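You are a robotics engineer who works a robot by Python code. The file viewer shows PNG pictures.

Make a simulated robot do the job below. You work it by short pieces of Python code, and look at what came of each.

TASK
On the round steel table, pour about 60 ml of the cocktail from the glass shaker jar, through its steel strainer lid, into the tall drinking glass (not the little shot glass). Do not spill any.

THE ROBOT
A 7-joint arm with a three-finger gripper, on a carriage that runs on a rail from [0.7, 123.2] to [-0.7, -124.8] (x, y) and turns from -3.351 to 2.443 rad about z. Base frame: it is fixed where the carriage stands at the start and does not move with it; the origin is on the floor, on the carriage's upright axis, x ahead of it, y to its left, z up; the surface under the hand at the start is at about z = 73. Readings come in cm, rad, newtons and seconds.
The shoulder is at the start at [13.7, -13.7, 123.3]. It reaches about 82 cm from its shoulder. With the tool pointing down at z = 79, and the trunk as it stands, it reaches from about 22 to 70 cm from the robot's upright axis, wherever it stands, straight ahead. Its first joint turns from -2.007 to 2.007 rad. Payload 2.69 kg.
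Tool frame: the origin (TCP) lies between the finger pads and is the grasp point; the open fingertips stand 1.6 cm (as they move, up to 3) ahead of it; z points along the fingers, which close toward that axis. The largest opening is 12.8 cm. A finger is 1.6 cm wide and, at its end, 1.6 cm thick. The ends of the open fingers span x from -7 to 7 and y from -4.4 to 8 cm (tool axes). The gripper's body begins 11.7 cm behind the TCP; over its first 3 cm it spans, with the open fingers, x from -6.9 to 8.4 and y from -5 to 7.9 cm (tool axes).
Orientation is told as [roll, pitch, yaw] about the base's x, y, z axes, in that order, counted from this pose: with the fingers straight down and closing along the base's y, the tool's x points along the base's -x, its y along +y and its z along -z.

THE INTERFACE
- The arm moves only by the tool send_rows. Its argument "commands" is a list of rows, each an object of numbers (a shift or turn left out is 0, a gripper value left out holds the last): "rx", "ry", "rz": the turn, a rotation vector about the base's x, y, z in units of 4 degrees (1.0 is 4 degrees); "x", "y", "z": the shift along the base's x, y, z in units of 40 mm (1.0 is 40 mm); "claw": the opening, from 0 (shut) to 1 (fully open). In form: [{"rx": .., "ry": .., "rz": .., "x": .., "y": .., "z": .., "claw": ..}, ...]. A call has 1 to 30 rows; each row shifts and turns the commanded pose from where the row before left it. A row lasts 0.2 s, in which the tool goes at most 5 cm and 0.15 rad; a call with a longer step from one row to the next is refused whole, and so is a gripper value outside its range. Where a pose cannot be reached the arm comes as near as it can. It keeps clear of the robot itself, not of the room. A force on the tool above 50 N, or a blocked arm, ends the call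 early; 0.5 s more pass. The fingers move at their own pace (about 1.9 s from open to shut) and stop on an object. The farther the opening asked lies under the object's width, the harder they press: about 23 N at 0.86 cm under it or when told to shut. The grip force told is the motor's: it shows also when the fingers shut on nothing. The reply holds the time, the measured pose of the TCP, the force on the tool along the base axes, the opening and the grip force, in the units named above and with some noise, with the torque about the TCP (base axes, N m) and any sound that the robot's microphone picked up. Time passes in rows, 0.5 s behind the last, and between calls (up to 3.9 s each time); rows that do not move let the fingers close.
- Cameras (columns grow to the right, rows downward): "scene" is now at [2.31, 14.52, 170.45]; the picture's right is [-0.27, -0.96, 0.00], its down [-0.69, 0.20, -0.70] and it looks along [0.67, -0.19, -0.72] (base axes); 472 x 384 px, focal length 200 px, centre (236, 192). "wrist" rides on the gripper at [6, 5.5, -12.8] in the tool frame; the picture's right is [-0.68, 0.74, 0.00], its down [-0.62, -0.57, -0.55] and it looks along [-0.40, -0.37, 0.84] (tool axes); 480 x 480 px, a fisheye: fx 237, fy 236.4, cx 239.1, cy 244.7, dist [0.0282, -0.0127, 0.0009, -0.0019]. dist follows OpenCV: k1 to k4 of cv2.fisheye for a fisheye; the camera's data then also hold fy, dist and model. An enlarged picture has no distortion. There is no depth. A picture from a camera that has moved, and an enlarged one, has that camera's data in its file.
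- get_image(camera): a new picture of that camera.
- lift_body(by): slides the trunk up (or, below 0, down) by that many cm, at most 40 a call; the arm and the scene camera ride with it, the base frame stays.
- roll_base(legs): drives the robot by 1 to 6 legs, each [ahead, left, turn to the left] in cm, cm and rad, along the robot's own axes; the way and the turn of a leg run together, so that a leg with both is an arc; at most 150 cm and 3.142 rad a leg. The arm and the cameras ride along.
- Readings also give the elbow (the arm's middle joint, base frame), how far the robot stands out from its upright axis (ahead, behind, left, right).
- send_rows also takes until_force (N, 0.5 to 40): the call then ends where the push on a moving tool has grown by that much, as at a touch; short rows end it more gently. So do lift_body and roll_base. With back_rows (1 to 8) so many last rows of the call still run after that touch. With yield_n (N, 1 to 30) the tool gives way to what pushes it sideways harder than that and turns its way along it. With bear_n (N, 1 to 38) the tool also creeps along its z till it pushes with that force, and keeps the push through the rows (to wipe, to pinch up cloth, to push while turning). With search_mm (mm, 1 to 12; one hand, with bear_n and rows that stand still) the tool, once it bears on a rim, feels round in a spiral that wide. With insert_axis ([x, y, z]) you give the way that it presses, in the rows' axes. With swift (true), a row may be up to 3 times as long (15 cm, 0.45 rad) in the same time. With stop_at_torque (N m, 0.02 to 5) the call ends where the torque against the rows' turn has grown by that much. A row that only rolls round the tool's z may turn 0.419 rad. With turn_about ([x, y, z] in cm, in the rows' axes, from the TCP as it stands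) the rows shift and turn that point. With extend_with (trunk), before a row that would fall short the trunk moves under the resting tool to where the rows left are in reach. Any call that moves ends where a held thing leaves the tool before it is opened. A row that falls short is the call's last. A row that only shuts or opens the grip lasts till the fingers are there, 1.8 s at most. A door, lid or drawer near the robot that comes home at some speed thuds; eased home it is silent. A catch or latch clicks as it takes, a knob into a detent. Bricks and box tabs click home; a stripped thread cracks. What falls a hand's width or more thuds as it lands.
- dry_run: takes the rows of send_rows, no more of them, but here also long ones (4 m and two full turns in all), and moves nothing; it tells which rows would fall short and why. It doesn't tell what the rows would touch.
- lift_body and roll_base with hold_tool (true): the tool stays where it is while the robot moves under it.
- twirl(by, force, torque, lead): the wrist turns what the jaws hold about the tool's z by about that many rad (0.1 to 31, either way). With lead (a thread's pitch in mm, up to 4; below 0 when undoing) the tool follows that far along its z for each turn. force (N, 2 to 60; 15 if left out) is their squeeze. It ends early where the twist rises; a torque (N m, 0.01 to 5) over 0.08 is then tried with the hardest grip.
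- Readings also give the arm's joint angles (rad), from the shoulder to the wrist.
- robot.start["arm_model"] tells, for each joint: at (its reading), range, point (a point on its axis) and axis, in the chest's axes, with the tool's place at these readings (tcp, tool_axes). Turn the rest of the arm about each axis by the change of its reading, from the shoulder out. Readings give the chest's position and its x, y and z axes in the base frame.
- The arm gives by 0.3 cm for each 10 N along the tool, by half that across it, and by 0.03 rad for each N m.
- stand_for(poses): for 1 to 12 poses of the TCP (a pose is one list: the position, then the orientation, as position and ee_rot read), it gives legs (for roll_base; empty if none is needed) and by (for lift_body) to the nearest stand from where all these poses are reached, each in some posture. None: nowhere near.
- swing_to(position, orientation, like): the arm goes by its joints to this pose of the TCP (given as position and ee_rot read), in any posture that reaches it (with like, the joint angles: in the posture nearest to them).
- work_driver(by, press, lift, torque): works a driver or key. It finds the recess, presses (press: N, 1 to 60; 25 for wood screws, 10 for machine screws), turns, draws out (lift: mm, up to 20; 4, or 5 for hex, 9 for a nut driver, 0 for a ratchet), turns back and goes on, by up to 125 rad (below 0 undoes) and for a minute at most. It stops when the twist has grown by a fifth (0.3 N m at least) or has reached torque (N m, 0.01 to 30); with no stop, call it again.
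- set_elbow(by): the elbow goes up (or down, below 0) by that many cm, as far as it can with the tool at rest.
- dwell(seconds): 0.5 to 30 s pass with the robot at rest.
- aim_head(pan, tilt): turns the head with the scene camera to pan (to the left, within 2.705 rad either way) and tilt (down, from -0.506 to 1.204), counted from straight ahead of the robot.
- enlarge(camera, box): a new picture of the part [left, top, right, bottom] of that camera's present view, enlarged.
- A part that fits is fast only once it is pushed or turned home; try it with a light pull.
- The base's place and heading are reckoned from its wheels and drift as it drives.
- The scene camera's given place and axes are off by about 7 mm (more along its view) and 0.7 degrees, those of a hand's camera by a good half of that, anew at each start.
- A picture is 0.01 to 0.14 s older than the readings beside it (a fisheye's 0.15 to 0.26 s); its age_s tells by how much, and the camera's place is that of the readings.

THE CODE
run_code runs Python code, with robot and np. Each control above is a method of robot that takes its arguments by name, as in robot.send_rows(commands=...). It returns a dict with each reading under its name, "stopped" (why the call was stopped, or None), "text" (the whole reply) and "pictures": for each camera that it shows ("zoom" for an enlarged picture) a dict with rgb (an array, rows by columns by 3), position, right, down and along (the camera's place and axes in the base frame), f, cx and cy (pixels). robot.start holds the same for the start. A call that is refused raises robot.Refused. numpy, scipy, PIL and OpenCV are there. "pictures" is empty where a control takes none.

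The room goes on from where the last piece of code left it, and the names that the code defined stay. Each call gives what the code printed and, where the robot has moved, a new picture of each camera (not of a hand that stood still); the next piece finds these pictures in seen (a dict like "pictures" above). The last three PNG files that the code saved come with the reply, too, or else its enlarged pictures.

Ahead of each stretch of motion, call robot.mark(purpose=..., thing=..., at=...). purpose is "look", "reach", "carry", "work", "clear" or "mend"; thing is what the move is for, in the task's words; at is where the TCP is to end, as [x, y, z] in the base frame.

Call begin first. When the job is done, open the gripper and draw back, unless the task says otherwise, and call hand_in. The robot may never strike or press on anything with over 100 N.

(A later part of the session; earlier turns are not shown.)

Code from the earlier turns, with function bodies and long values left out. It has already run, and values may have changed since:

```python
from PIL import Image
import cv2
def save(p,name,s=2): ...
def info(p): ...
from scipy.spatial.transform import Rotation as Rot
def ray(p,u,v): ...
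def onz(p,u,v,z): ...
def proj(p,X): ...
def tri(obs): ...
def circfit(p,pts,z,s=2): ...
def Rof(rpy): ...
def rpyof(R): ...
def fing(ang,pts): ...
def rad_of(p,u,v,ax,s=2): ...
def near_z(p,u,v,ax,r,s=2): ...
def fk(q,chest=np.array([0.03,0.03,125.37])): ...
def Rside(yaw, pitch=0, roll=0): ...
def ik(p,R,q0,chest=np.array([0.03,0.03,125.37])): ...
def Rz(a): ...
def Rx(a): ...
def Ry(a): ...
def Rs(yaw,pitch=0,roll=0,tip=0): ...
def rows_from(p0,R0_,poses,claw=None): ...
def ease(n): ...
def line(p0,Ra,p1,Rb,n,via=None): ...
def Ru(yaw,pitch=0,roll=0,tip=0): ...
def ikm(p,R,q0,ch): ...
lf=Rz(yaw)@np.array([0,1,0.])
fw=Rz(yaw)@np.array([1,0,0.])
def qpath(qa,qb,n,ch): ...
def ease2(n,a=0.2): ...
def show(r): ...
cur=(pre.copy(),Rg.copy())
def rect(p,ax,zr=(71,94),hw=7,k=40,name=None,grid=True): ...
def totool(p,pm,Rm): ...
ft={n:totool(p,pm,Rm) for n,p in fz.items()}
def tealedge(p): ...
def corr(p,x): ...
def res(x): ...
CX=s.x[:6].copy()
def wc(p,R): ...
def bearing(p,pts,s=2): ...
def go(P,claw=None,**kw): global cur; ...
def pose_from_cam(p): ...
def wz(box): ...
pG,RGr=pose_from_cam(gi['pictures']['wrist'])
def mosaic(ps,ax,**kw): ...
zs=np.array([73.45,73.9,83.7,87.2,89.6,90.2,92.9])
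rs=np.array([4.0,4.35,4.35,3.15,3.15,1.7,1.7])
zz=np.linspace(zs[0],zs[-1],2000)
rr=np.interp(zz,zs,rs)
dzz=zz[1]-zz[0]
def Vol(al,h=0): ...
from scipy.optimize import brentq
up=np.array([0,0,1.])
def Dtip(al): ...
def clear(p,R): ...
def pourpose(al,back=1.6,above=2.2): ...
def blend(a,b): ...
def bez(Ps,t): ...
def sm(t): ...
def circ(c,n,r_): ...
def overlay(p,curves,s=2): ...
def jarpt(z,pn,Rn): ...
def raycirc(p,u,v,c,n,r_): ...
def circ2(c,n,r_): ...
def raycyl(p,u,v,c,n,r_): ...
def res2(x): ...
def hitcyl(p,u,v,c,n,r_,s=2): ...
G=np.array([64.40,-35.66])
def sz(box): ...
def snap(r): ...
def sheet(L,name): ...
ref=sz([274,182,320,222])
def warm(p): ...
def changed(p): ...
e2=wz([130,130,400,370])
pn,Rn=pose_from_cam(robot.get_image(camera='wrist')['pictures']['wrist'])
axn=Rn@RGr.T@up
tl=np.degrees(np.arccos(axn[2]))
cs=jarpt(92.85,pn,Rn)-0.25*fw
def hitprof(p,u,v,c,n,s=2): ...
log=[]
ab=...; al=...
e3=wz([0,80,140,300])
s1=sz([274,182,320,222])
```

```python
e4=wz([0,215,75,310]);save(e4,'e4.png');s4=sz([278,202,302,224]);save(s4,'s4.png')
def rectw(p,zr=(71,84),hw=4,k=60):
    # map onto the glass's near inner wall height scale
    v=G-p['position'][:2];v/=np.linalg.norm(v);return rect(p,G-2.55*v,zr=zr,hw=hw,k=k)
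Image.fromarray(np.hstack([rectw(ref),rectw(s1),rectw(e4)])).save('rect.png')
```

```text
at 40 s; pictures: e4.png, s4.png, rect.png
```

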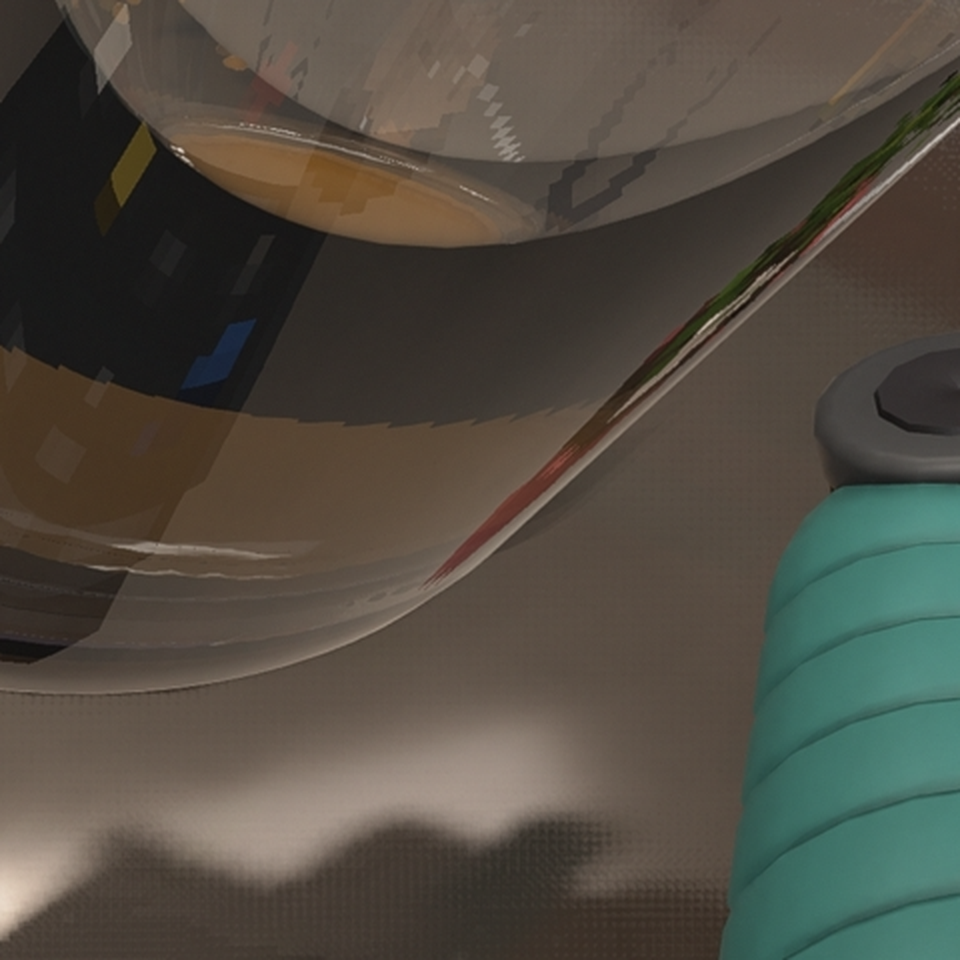

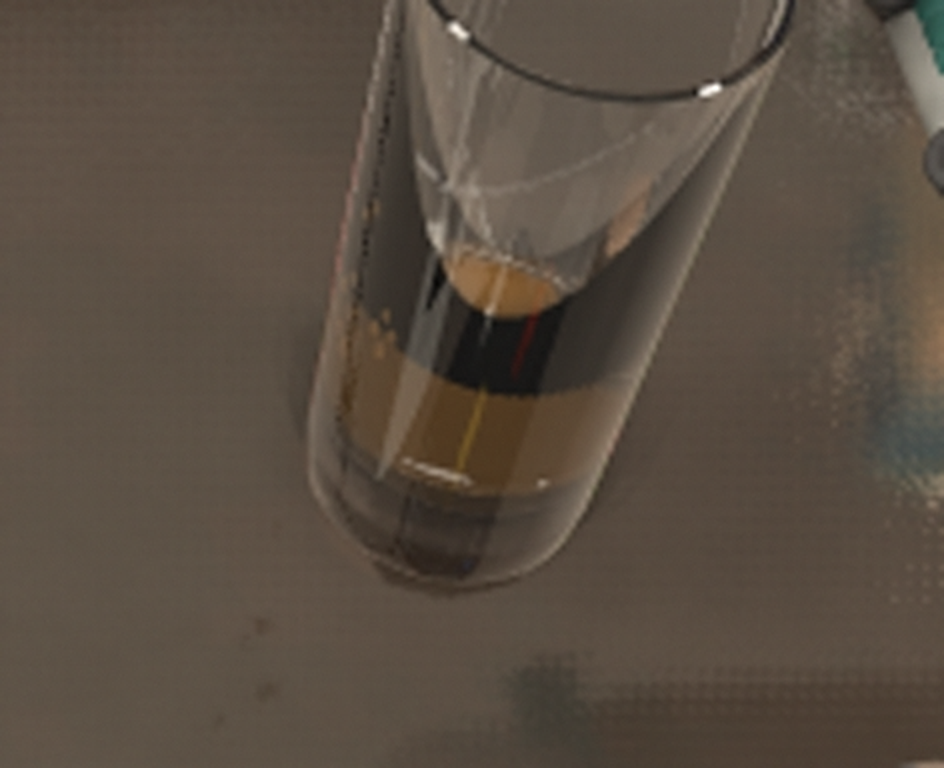

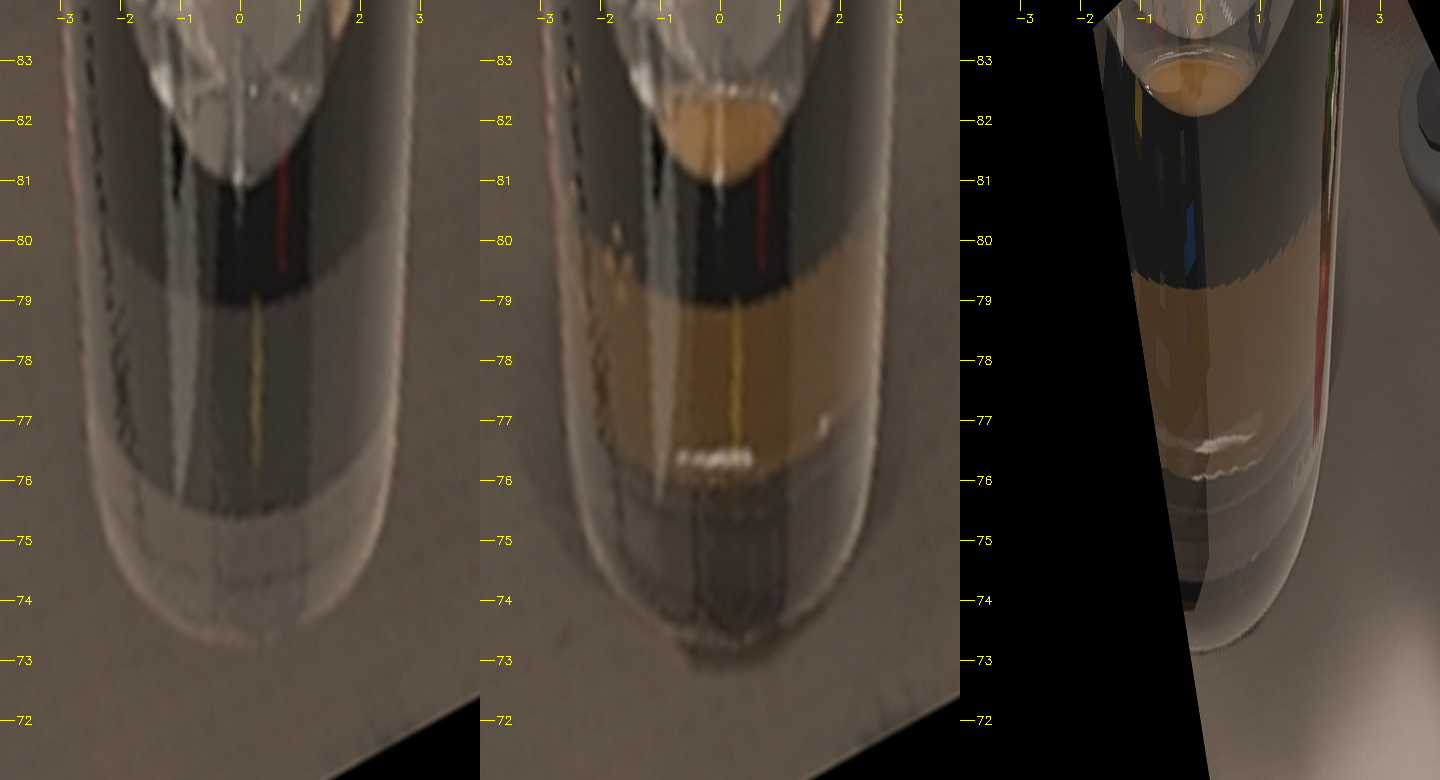

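```python
log=[];al=101.0
r=go(line(cur[0],cur[1],*pourpose(al,1.65,1.15),6),0.8);snap(r)
for i in range(3):
    r=robot.dwell(seconds=0.9);snap(r)
print([(l[0],l[3],l[5]) for l in log]);sheet(log[-4:],'sheet.png')
e4=wz([0,205,75,300]);s4=sz([278,196,308,224])
Image.fromarray(np.hstack([rectw(s1),rectw(s4),rectw(e4)])).save('rect.png')
```

```text
{'stopped': None, 'time_s': 42.1, 'position': [63.98, -47.68, 91.16], 'ee_rot': [1.587, -0.114, -1.742], 'wrist_force': [0.2, -0.9, -7.7], 'moment': [0.07, -0.04, -0.01], 'finger_gap': 11.9, 'finger_force': 23.2, 'joint angles': [0.576, 0.532, 2.021, 0.63, 1.695, 1.555, -1.74], 'chest position': [-0.02, -0.1, 125.26]}
err [-0.126 -0.159 -0.067] [0.13  0.009 0.207]
[(42.1, None, [0.07, -0.04, -0.01]), (43.1, [-0.21, 0.2, -6.66], [0.07, -0.04, 0.02]), (44.0, [0.15, 0.19, -6.65], [0.0, -0.01, 0.0]), (44.9, [0.19, -0.01, -6.51], [0.08, -0.07, 0.02])]
at 45 s; pictures: scene, wrist, sheet.png, rect.png
```

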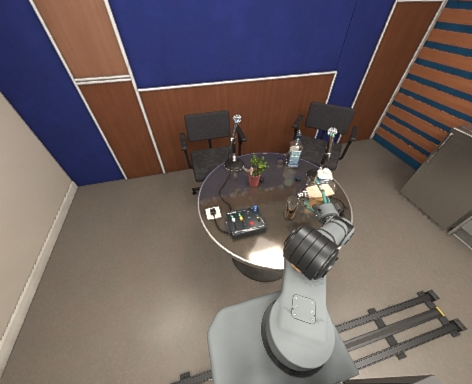

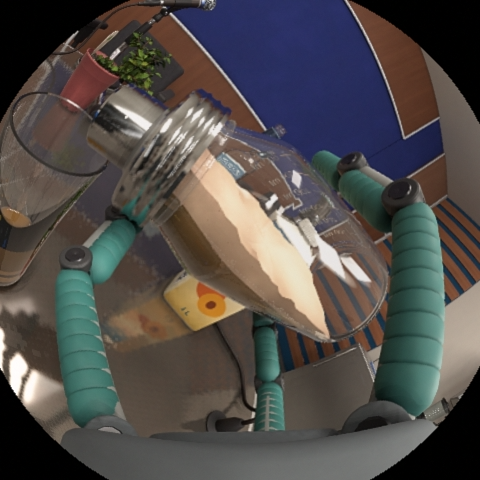

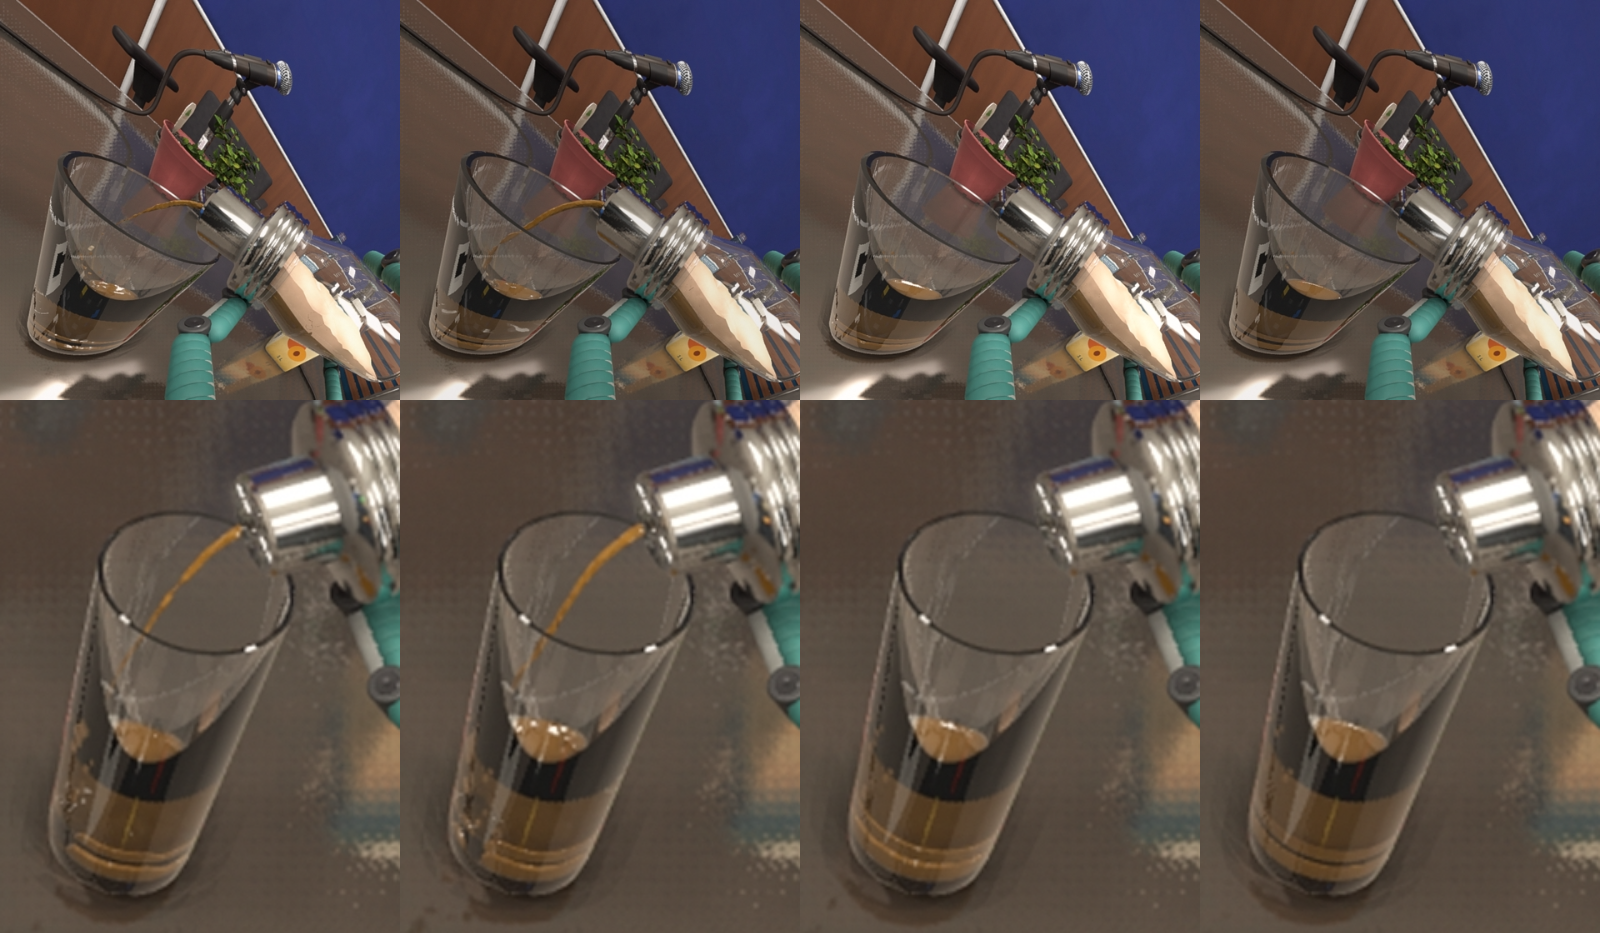

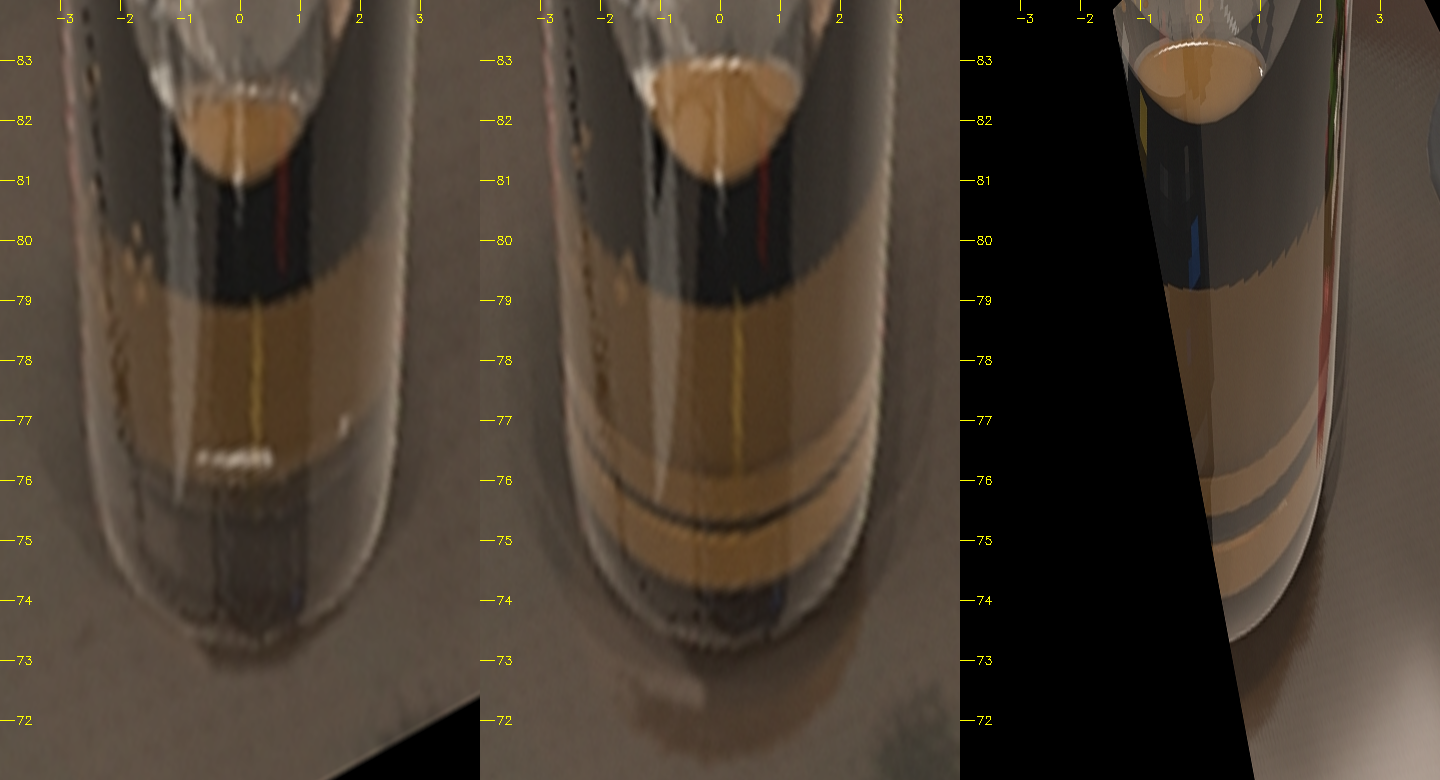

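```python
def axis_from(p):
    pn,Rn=pose_from_cam_c(p);return jarpt(92.85,pn,Rn)-0.25*Rn@RGr.T@fw,Rn@RGr.T@up,Rn
def pose_from_cam_c(p):
    q=corr(ft['A'],CX);A=np.array([q[k] for k in('right','down','along')]).T
    B=np.array([p[k] for k in('right','down','along')]).T
    R=Rot.from_matrix(B@A.T).as_matrix();return p['position']-R@q['position'],R
def unwrap(p,k=70,hr=(88,76),vr=(1.0,-3.6)):
    c,n,Rn=axis_from(p);eu=Rn@RGr.T@(-lf);eb=Rn@RGr.T@(-fw)
    H,V=np.meshgrid(np.arange(hr[0],hr[1],-1/k),np.arange(vr[0],vr[1],-1/k))
    r_=np.interp(H,zs,rs);W=np.sqrt(np.maximum(r_**2-V**2,0))
    X=c+(H-92.85)[...,None]*n+V[...,None]*eu+W[...,None]*eb
    uv=proj(p,X.reshape(-1,3)).reshape(*H.shape,2).astype(np.float32)
    im=cv2.remap(p['rgb'],uv[...,0]-0.5,uv[...,1]-0.5,cv2.INTER_CUBIC)
    im=np.clip((im.astype(float)-40)*2.0,0,255).astype(np.uint8)
    for v in np.arange(vr[0],vr[1],-0.5):
        y=int((vr[0]-v)*k);cv2.line(im,(0,y),(10,y),(0,255,255),1);cv2.putText(im,'%.1f'%v,(12,y+4),0,0.35,(0,255,255),1)
    for h in range(hr[0],hr[1],-1):
        x=int((hr[0]-h)*k);cv2.line(im,(x,0),(x,10),(0,0,255),1);cv2.putText(im,str(h),(x,20),0,0.35,(0,0,255),1)
    return im,np.degrees(np.arccos(n[2]))
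e5=wz([140,170,320,350]);save(e5,'e5.png')
U=[unwrap(p) for p in (e2,e3,e5)];print([u[1] for u in U])
Image.fromarray(np.vstack([u[0] for u in U])).save('unw.png')
d=robot.dwell(seconds=10);print(d['time_s'],d['mean force'],d['ee_rot'])
```

```text
[np.float64(95.54993893495141), np.float64(99.48832084560789), np.float64(100.92019841536967)]
54.9 [0.05, -0.03, -6.64] [1.587, -0.114, -1.742]
at 55 s; pictures: scene, wrist, e5.png, unw.png
```

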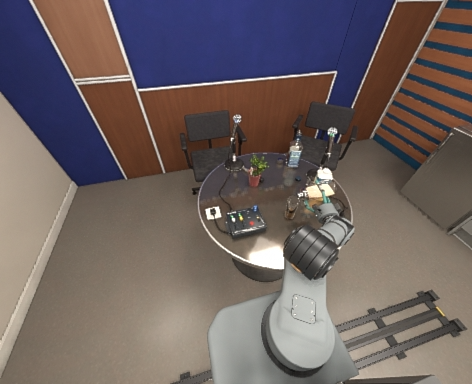

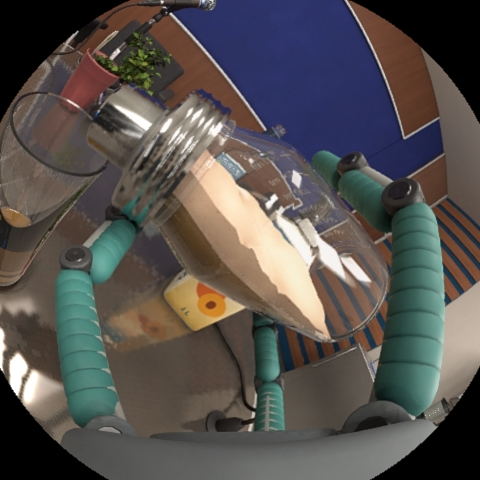

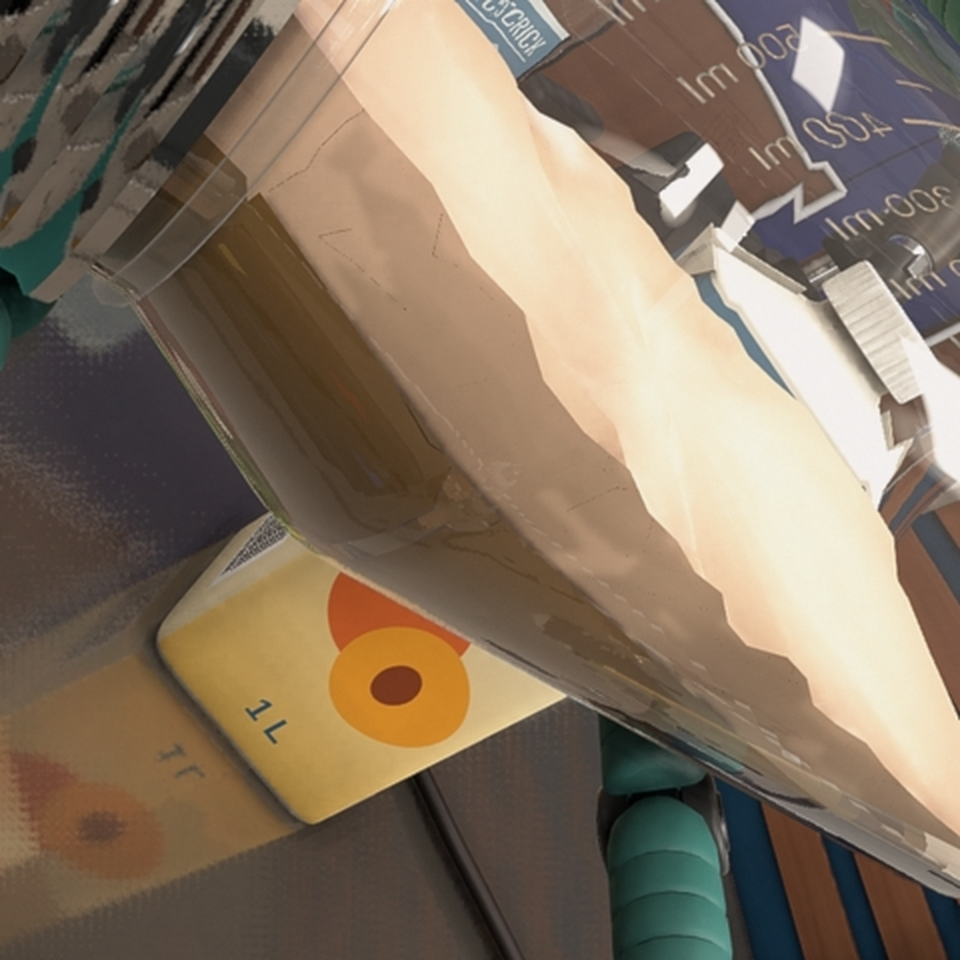

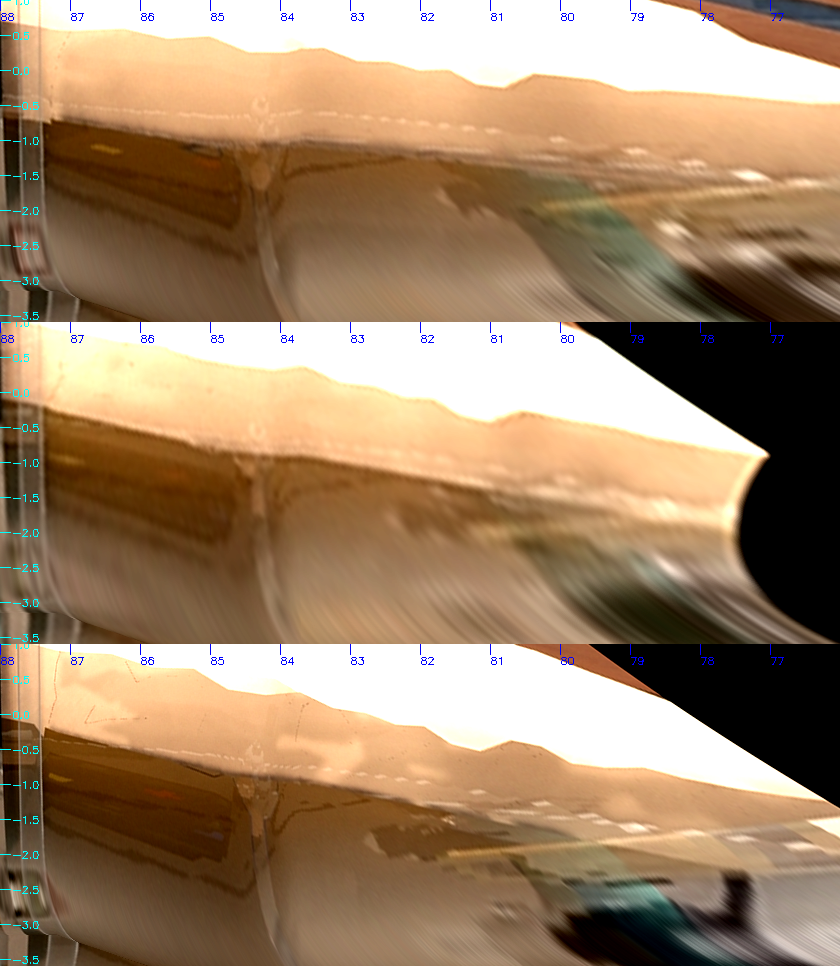

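```python
def levelline(p,v83,al_,k=70):
    im,tl=unwrap(p,k);g=cv2.GaussianBlur(im[...,2].astype(np.float32),(0,0),1.2);gy=-np.gradient(g,axis=0)
    out=[]
    for h in np.r_[np.arange(86.8,85.2,-0.1),np.arange(83.6,81.9,-0.1)]:
        x=int((88-h)*k);v0=v83+(h-83)*np.tan(np.radians(al_-90));y0=int((1-v0)*k)
        col=gy[y0-12:y0+13,x-2:x+3].mean(1);i=np.argmax(col);out.append((h,1-(y0-12+i)/k))
    return np.array(out)
def Vplane(v83,al_):
    s0=-(v83+(zz-83)*np.tan(np.radians(al_-90)));c=np.clip(s0/rr,-1,1);return float((rr**2*(np.arccos(c)-c*np.sqrt(1-c*c))).sum()*dzz)
def jarvol(p,v83,al_):
    L=levelline(p,v83,al_);v=L[:,1]-(L[:,0]-83)*np.tan(np.radians(al_-90))
    a,b=np.median(v[L[:,0]>85]),np.median(v[L[:,0]<84]);return np.round([a,b,Vplane(a,al_),Vplane(b,al_)],2)
for p,v,a in((e2,-1.16,95.65),(e3,-1.06,99.65),(e5,-1.14,100.87)): print(jarvol(p,v,a))
e6=wz([140,170,320,350]);print(jarvol(e6,-1.14,100.87))
s5=sz([280,198,304,222]);save(s5,'s5.png');e7=wz([0,195,70,295]);save(e7,'e7.png')
```

```text
[ -1.2   -1.05 255.16 275.14]
[ -1.05  -1.02 267.51 271.75]
[ -1.1   -1.05 258.42 265.39]
[ -1.11  -1.05 257.8  265.26]
at 55 s; pictures: s5.png, e7.png
```

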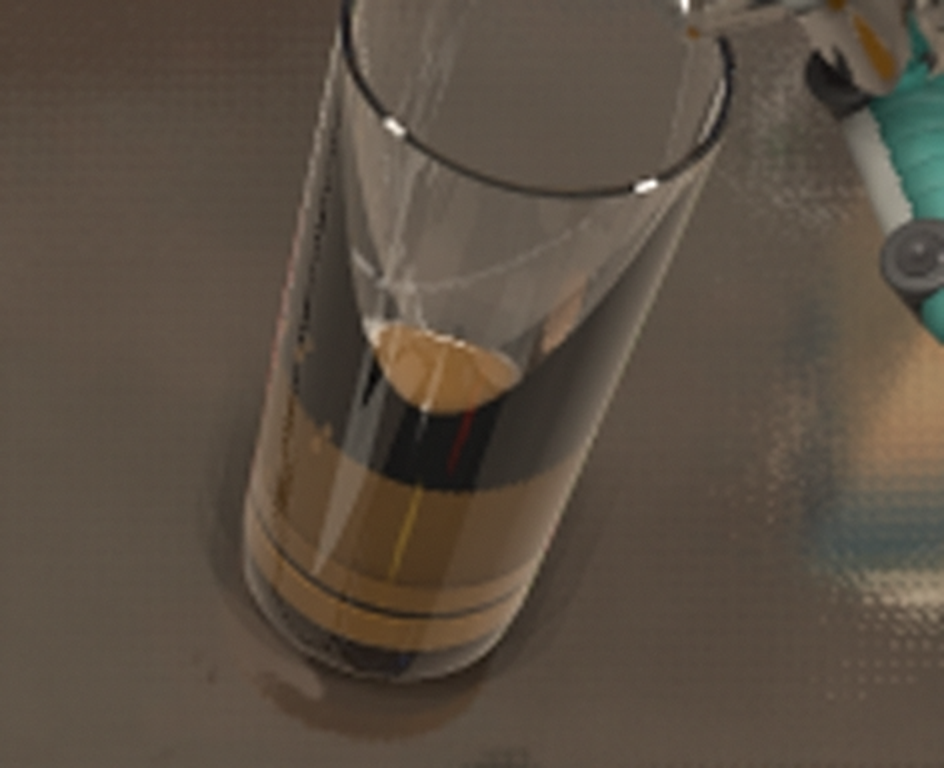

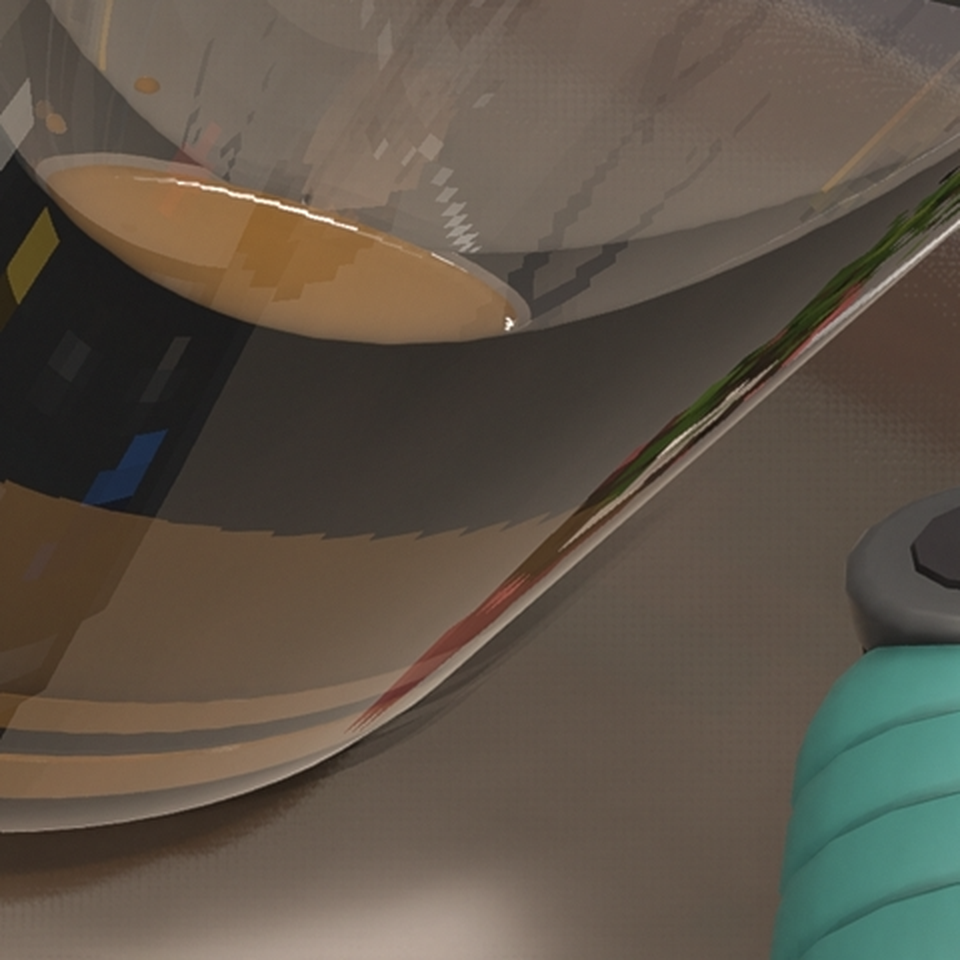

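```python
def pourstep(a,n=6,wait=(1.0,1.0,0.8),back=1.65):
    global log,al
    log=[];al=a
    r=go(line(cur[0],cur[1],*pourpose(al,back,1.15),n),0.8);snap(r)
    for w in wait:
        r=robot.dwell(seconds=w);snap(r)
    print([(l[0],l[3]) for l in log],r['ee_rot']);sheet(log[-4:],'sheet.png')
    return wz([0,200,75,295]),sz([278,196,308,224])
e8,s8=pourstep(102.4)
Image.fromarray(np.hstack([rectw(s4,zr=(69,86),k=55),rectw(s8,zr=(69,86),k=55),rectw(e8,zr=(69,86),k=55)])).save('rect.png')
```

```text
{'stopped': None, 'time_s': 57.3, 'position': [64.03, -47.65, 91.5], 'ee_rot': [1.595, -0.14, -1.742], 'wrist_force': [-0.4, 0.6, -6.4], 'moment': [0.03, -0.04, -0.02], 'finger_gap': 11.9, 'finger_force': 23.7, 'joint angles': [0.557, 0.555, 2.012, 0.642, 1.688, 1.566, -1.768], 'chest position': [-0.02, -0.1, 125.26]}
err [-0.081 -0.185  0.025] [-0.021 -0.302  0.269]
[(57.3, None), (58.3, [0.12, 0.15, -6.68]), (59.4, [-0.01, -0.01, -6.58]), (60.2, [-0.03, 0.07, -6.55])] [1.595, -0.14, -1.742]
at 60 s; pictures: scene, wrist, sheet.png, rect.png
```

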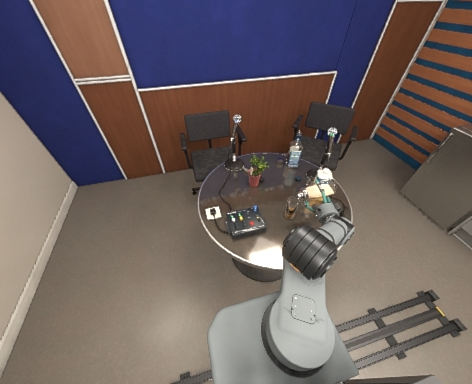

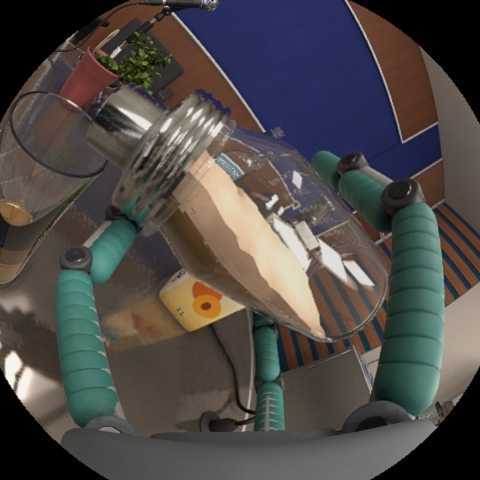

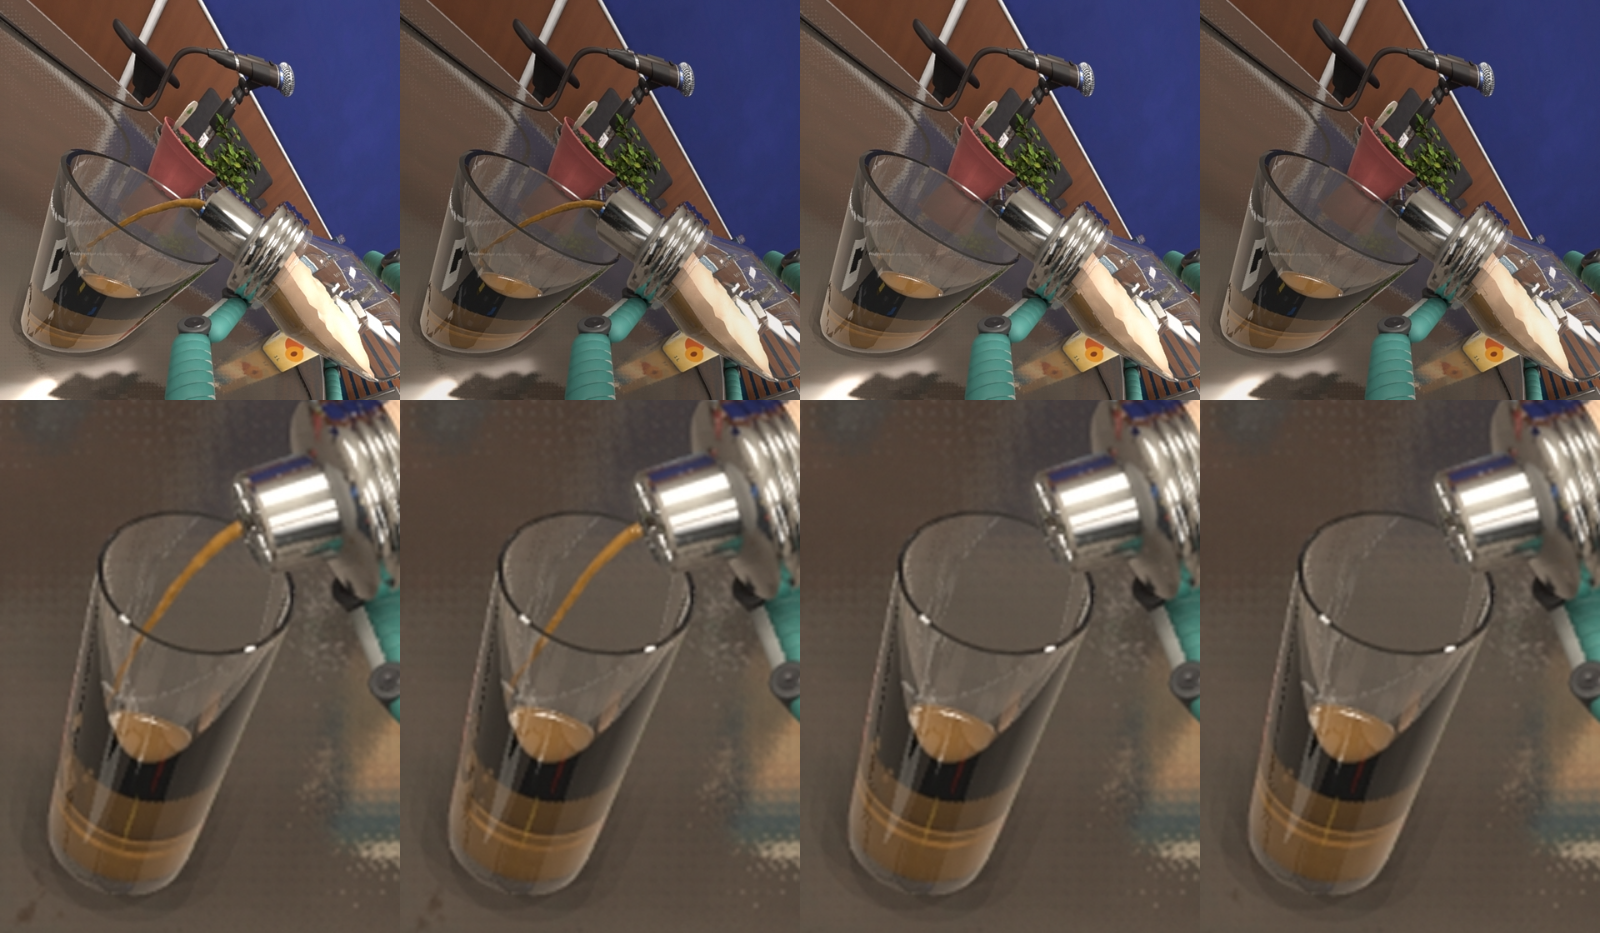

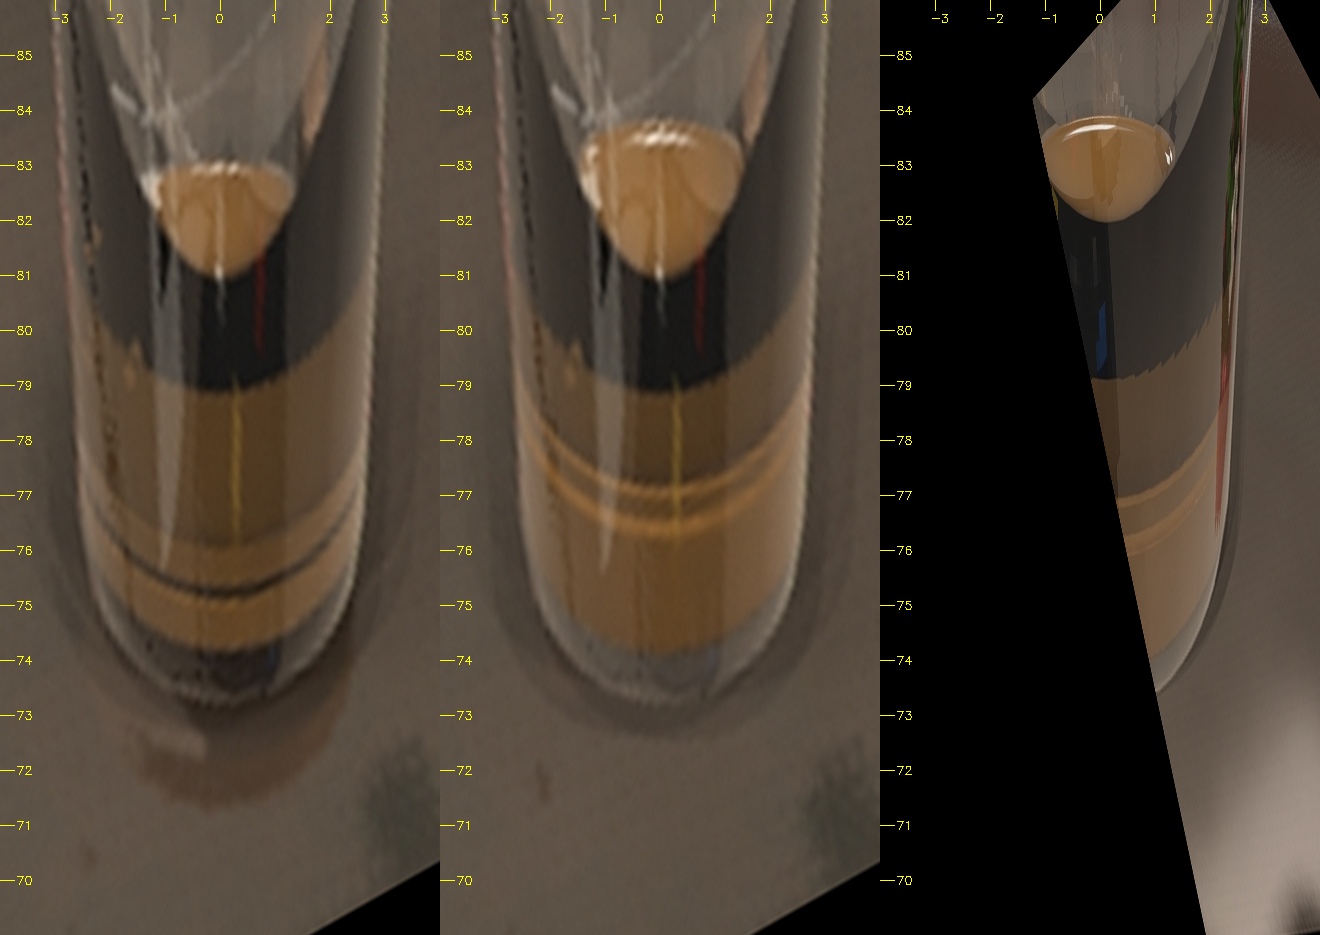

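```python
d=robot.dwell(seconds=15);print(d['time_s'],d['mean force'],d['ee_rot'])
s9=sz([280,198,304,222]);save(s9,'s9.png');e9=wz([0,195,70,295]);save(e9,'e9.png')
e10=wz([140,170,320,350]);print(jarvol(e10,-1.25,102.3))
Image.fromarray(np.vstack([unwrap(p)[0] for p in (e2,e5,e10)])).save('unw.png')
```

```text
75.2 [-0.01, 0.06, -6.38] [1.595, -0.14, -1.742]
[ -1.29  -1.24 232.44 238.78]
at 75 s; pictures: scene, wrist, s9.png, e9.png, unw.png
```

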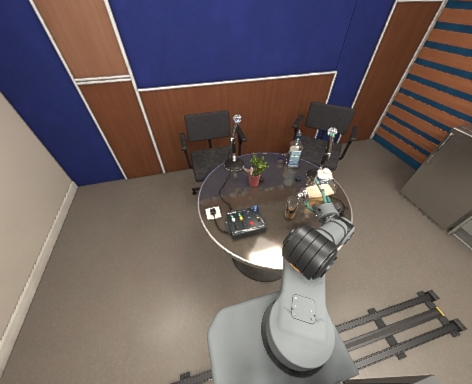

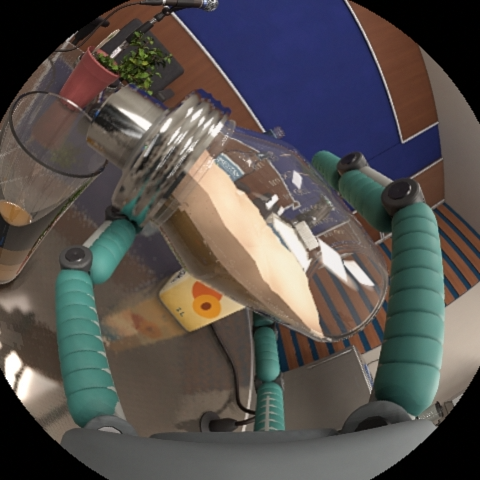

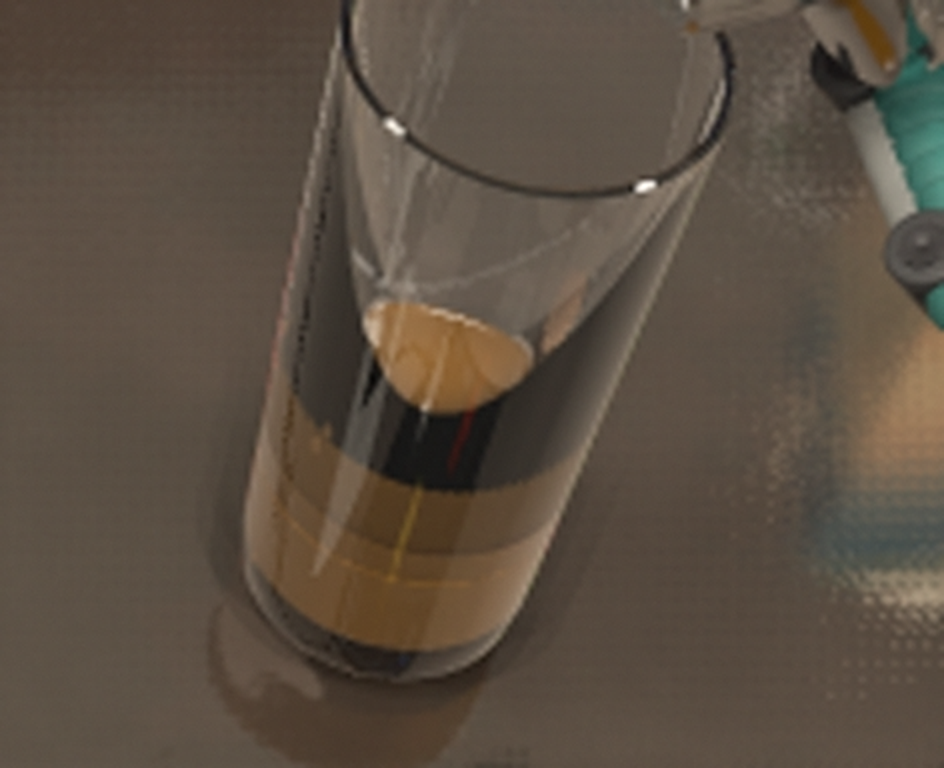

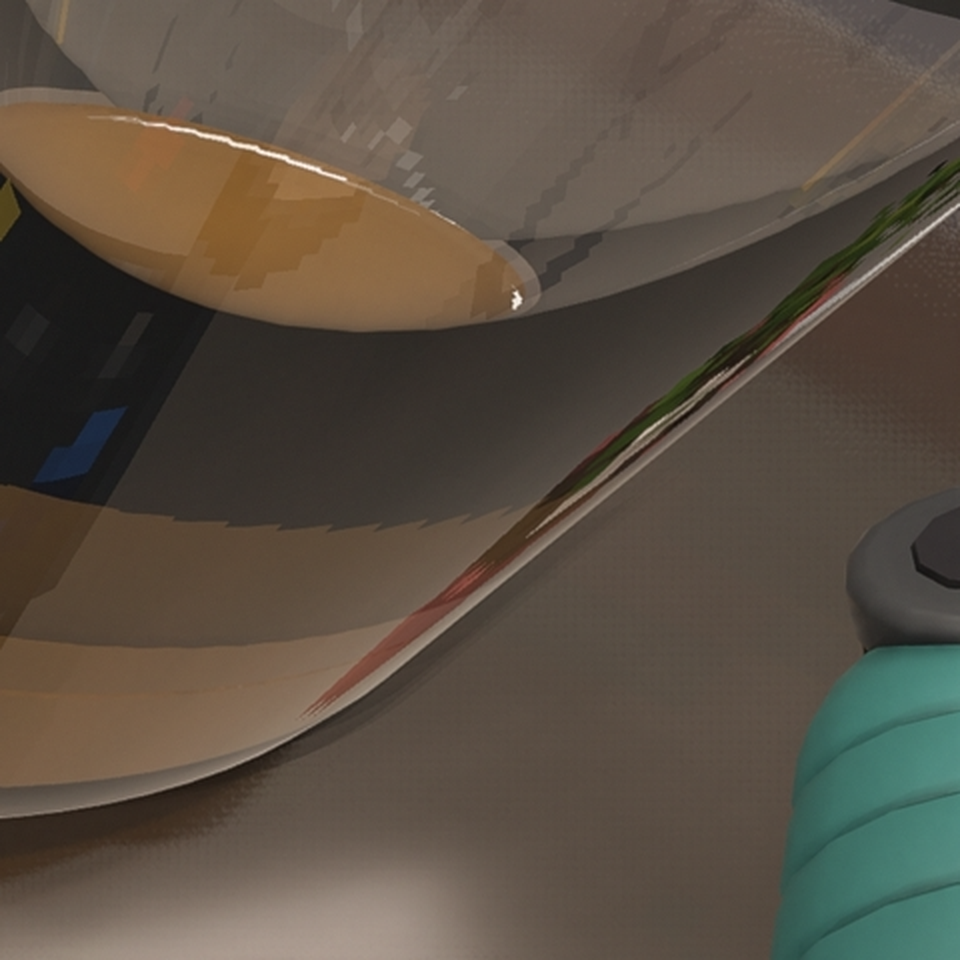

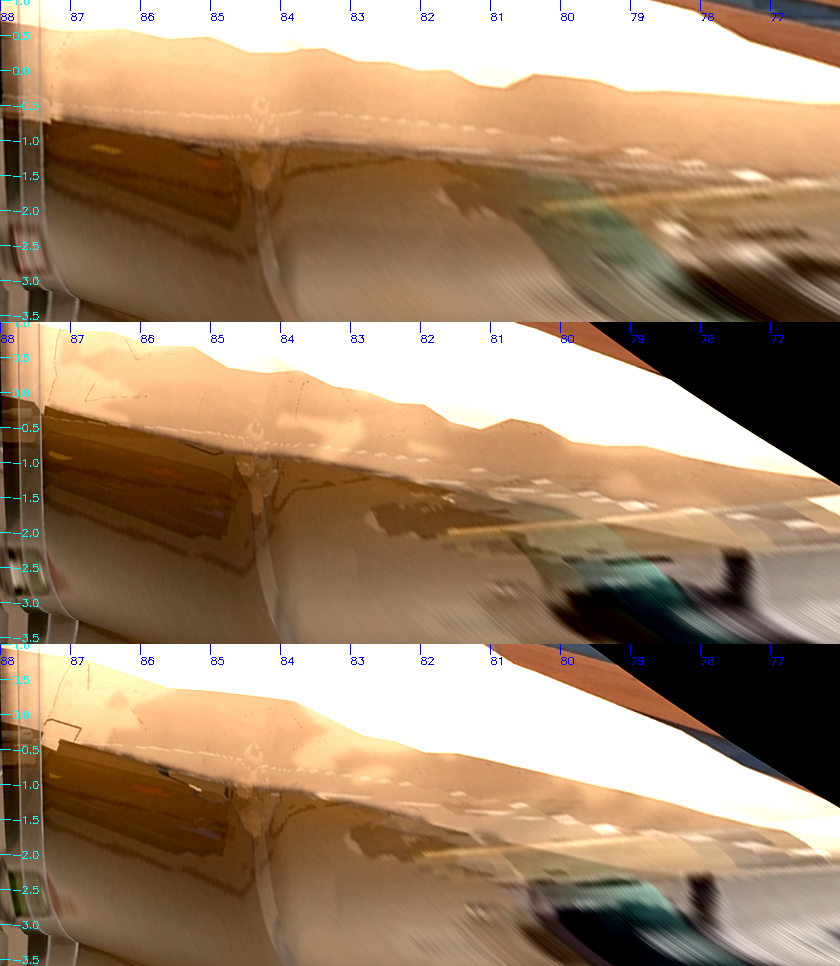

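```python
e11,s11=pourstep(103.25,n=4,wait=(1.0,1.0,1.5))
s12=sz([276,198,308,228])
Image.fromarray(np.hstack([rectw(s9,zr=(68,85),k=55),rectw(s12,zr=(68,85),k=55),rectw(e11,zr=(68,85),k=55)])).save('rect.png')
e12=wz([140,170,320,350]);print(jarvol(e12,-1.38,103.2))
```

```text
{'stopped': None, 'time_s': 76.0, 'position': [64.17, -47.46, 91.63], 'ee_rot': [1.589, -0.155, -1.743], 'wrist_force': [0.2, -0.4, -7.6], 'moment': [0.03, 0.0, 0.03], 'finger_gap': 11.9, 'finger_force': 23.0, 'joint angles': [0.545, 0.569, 2.004, 0.653, 1.686, 1.564, -1.782], 'chest position': [-0.03, -0.1, 125.26]}
err [ 0.056 -0.032  0.005] [0.038 0.109 0.162]
[(76.0, None), (77.0, [0.08, -0.01, -6.26]), (78.1, [0.31, -0.11, -6.47]), (79.6, [-0.2, 0.01, -6.14])] [1.589, -0.155, -1.743]
[ -1.41  -1.43 216.34 214.52]
at 80 s; pictures: scene, wrist, sheet.png, rect.png
```

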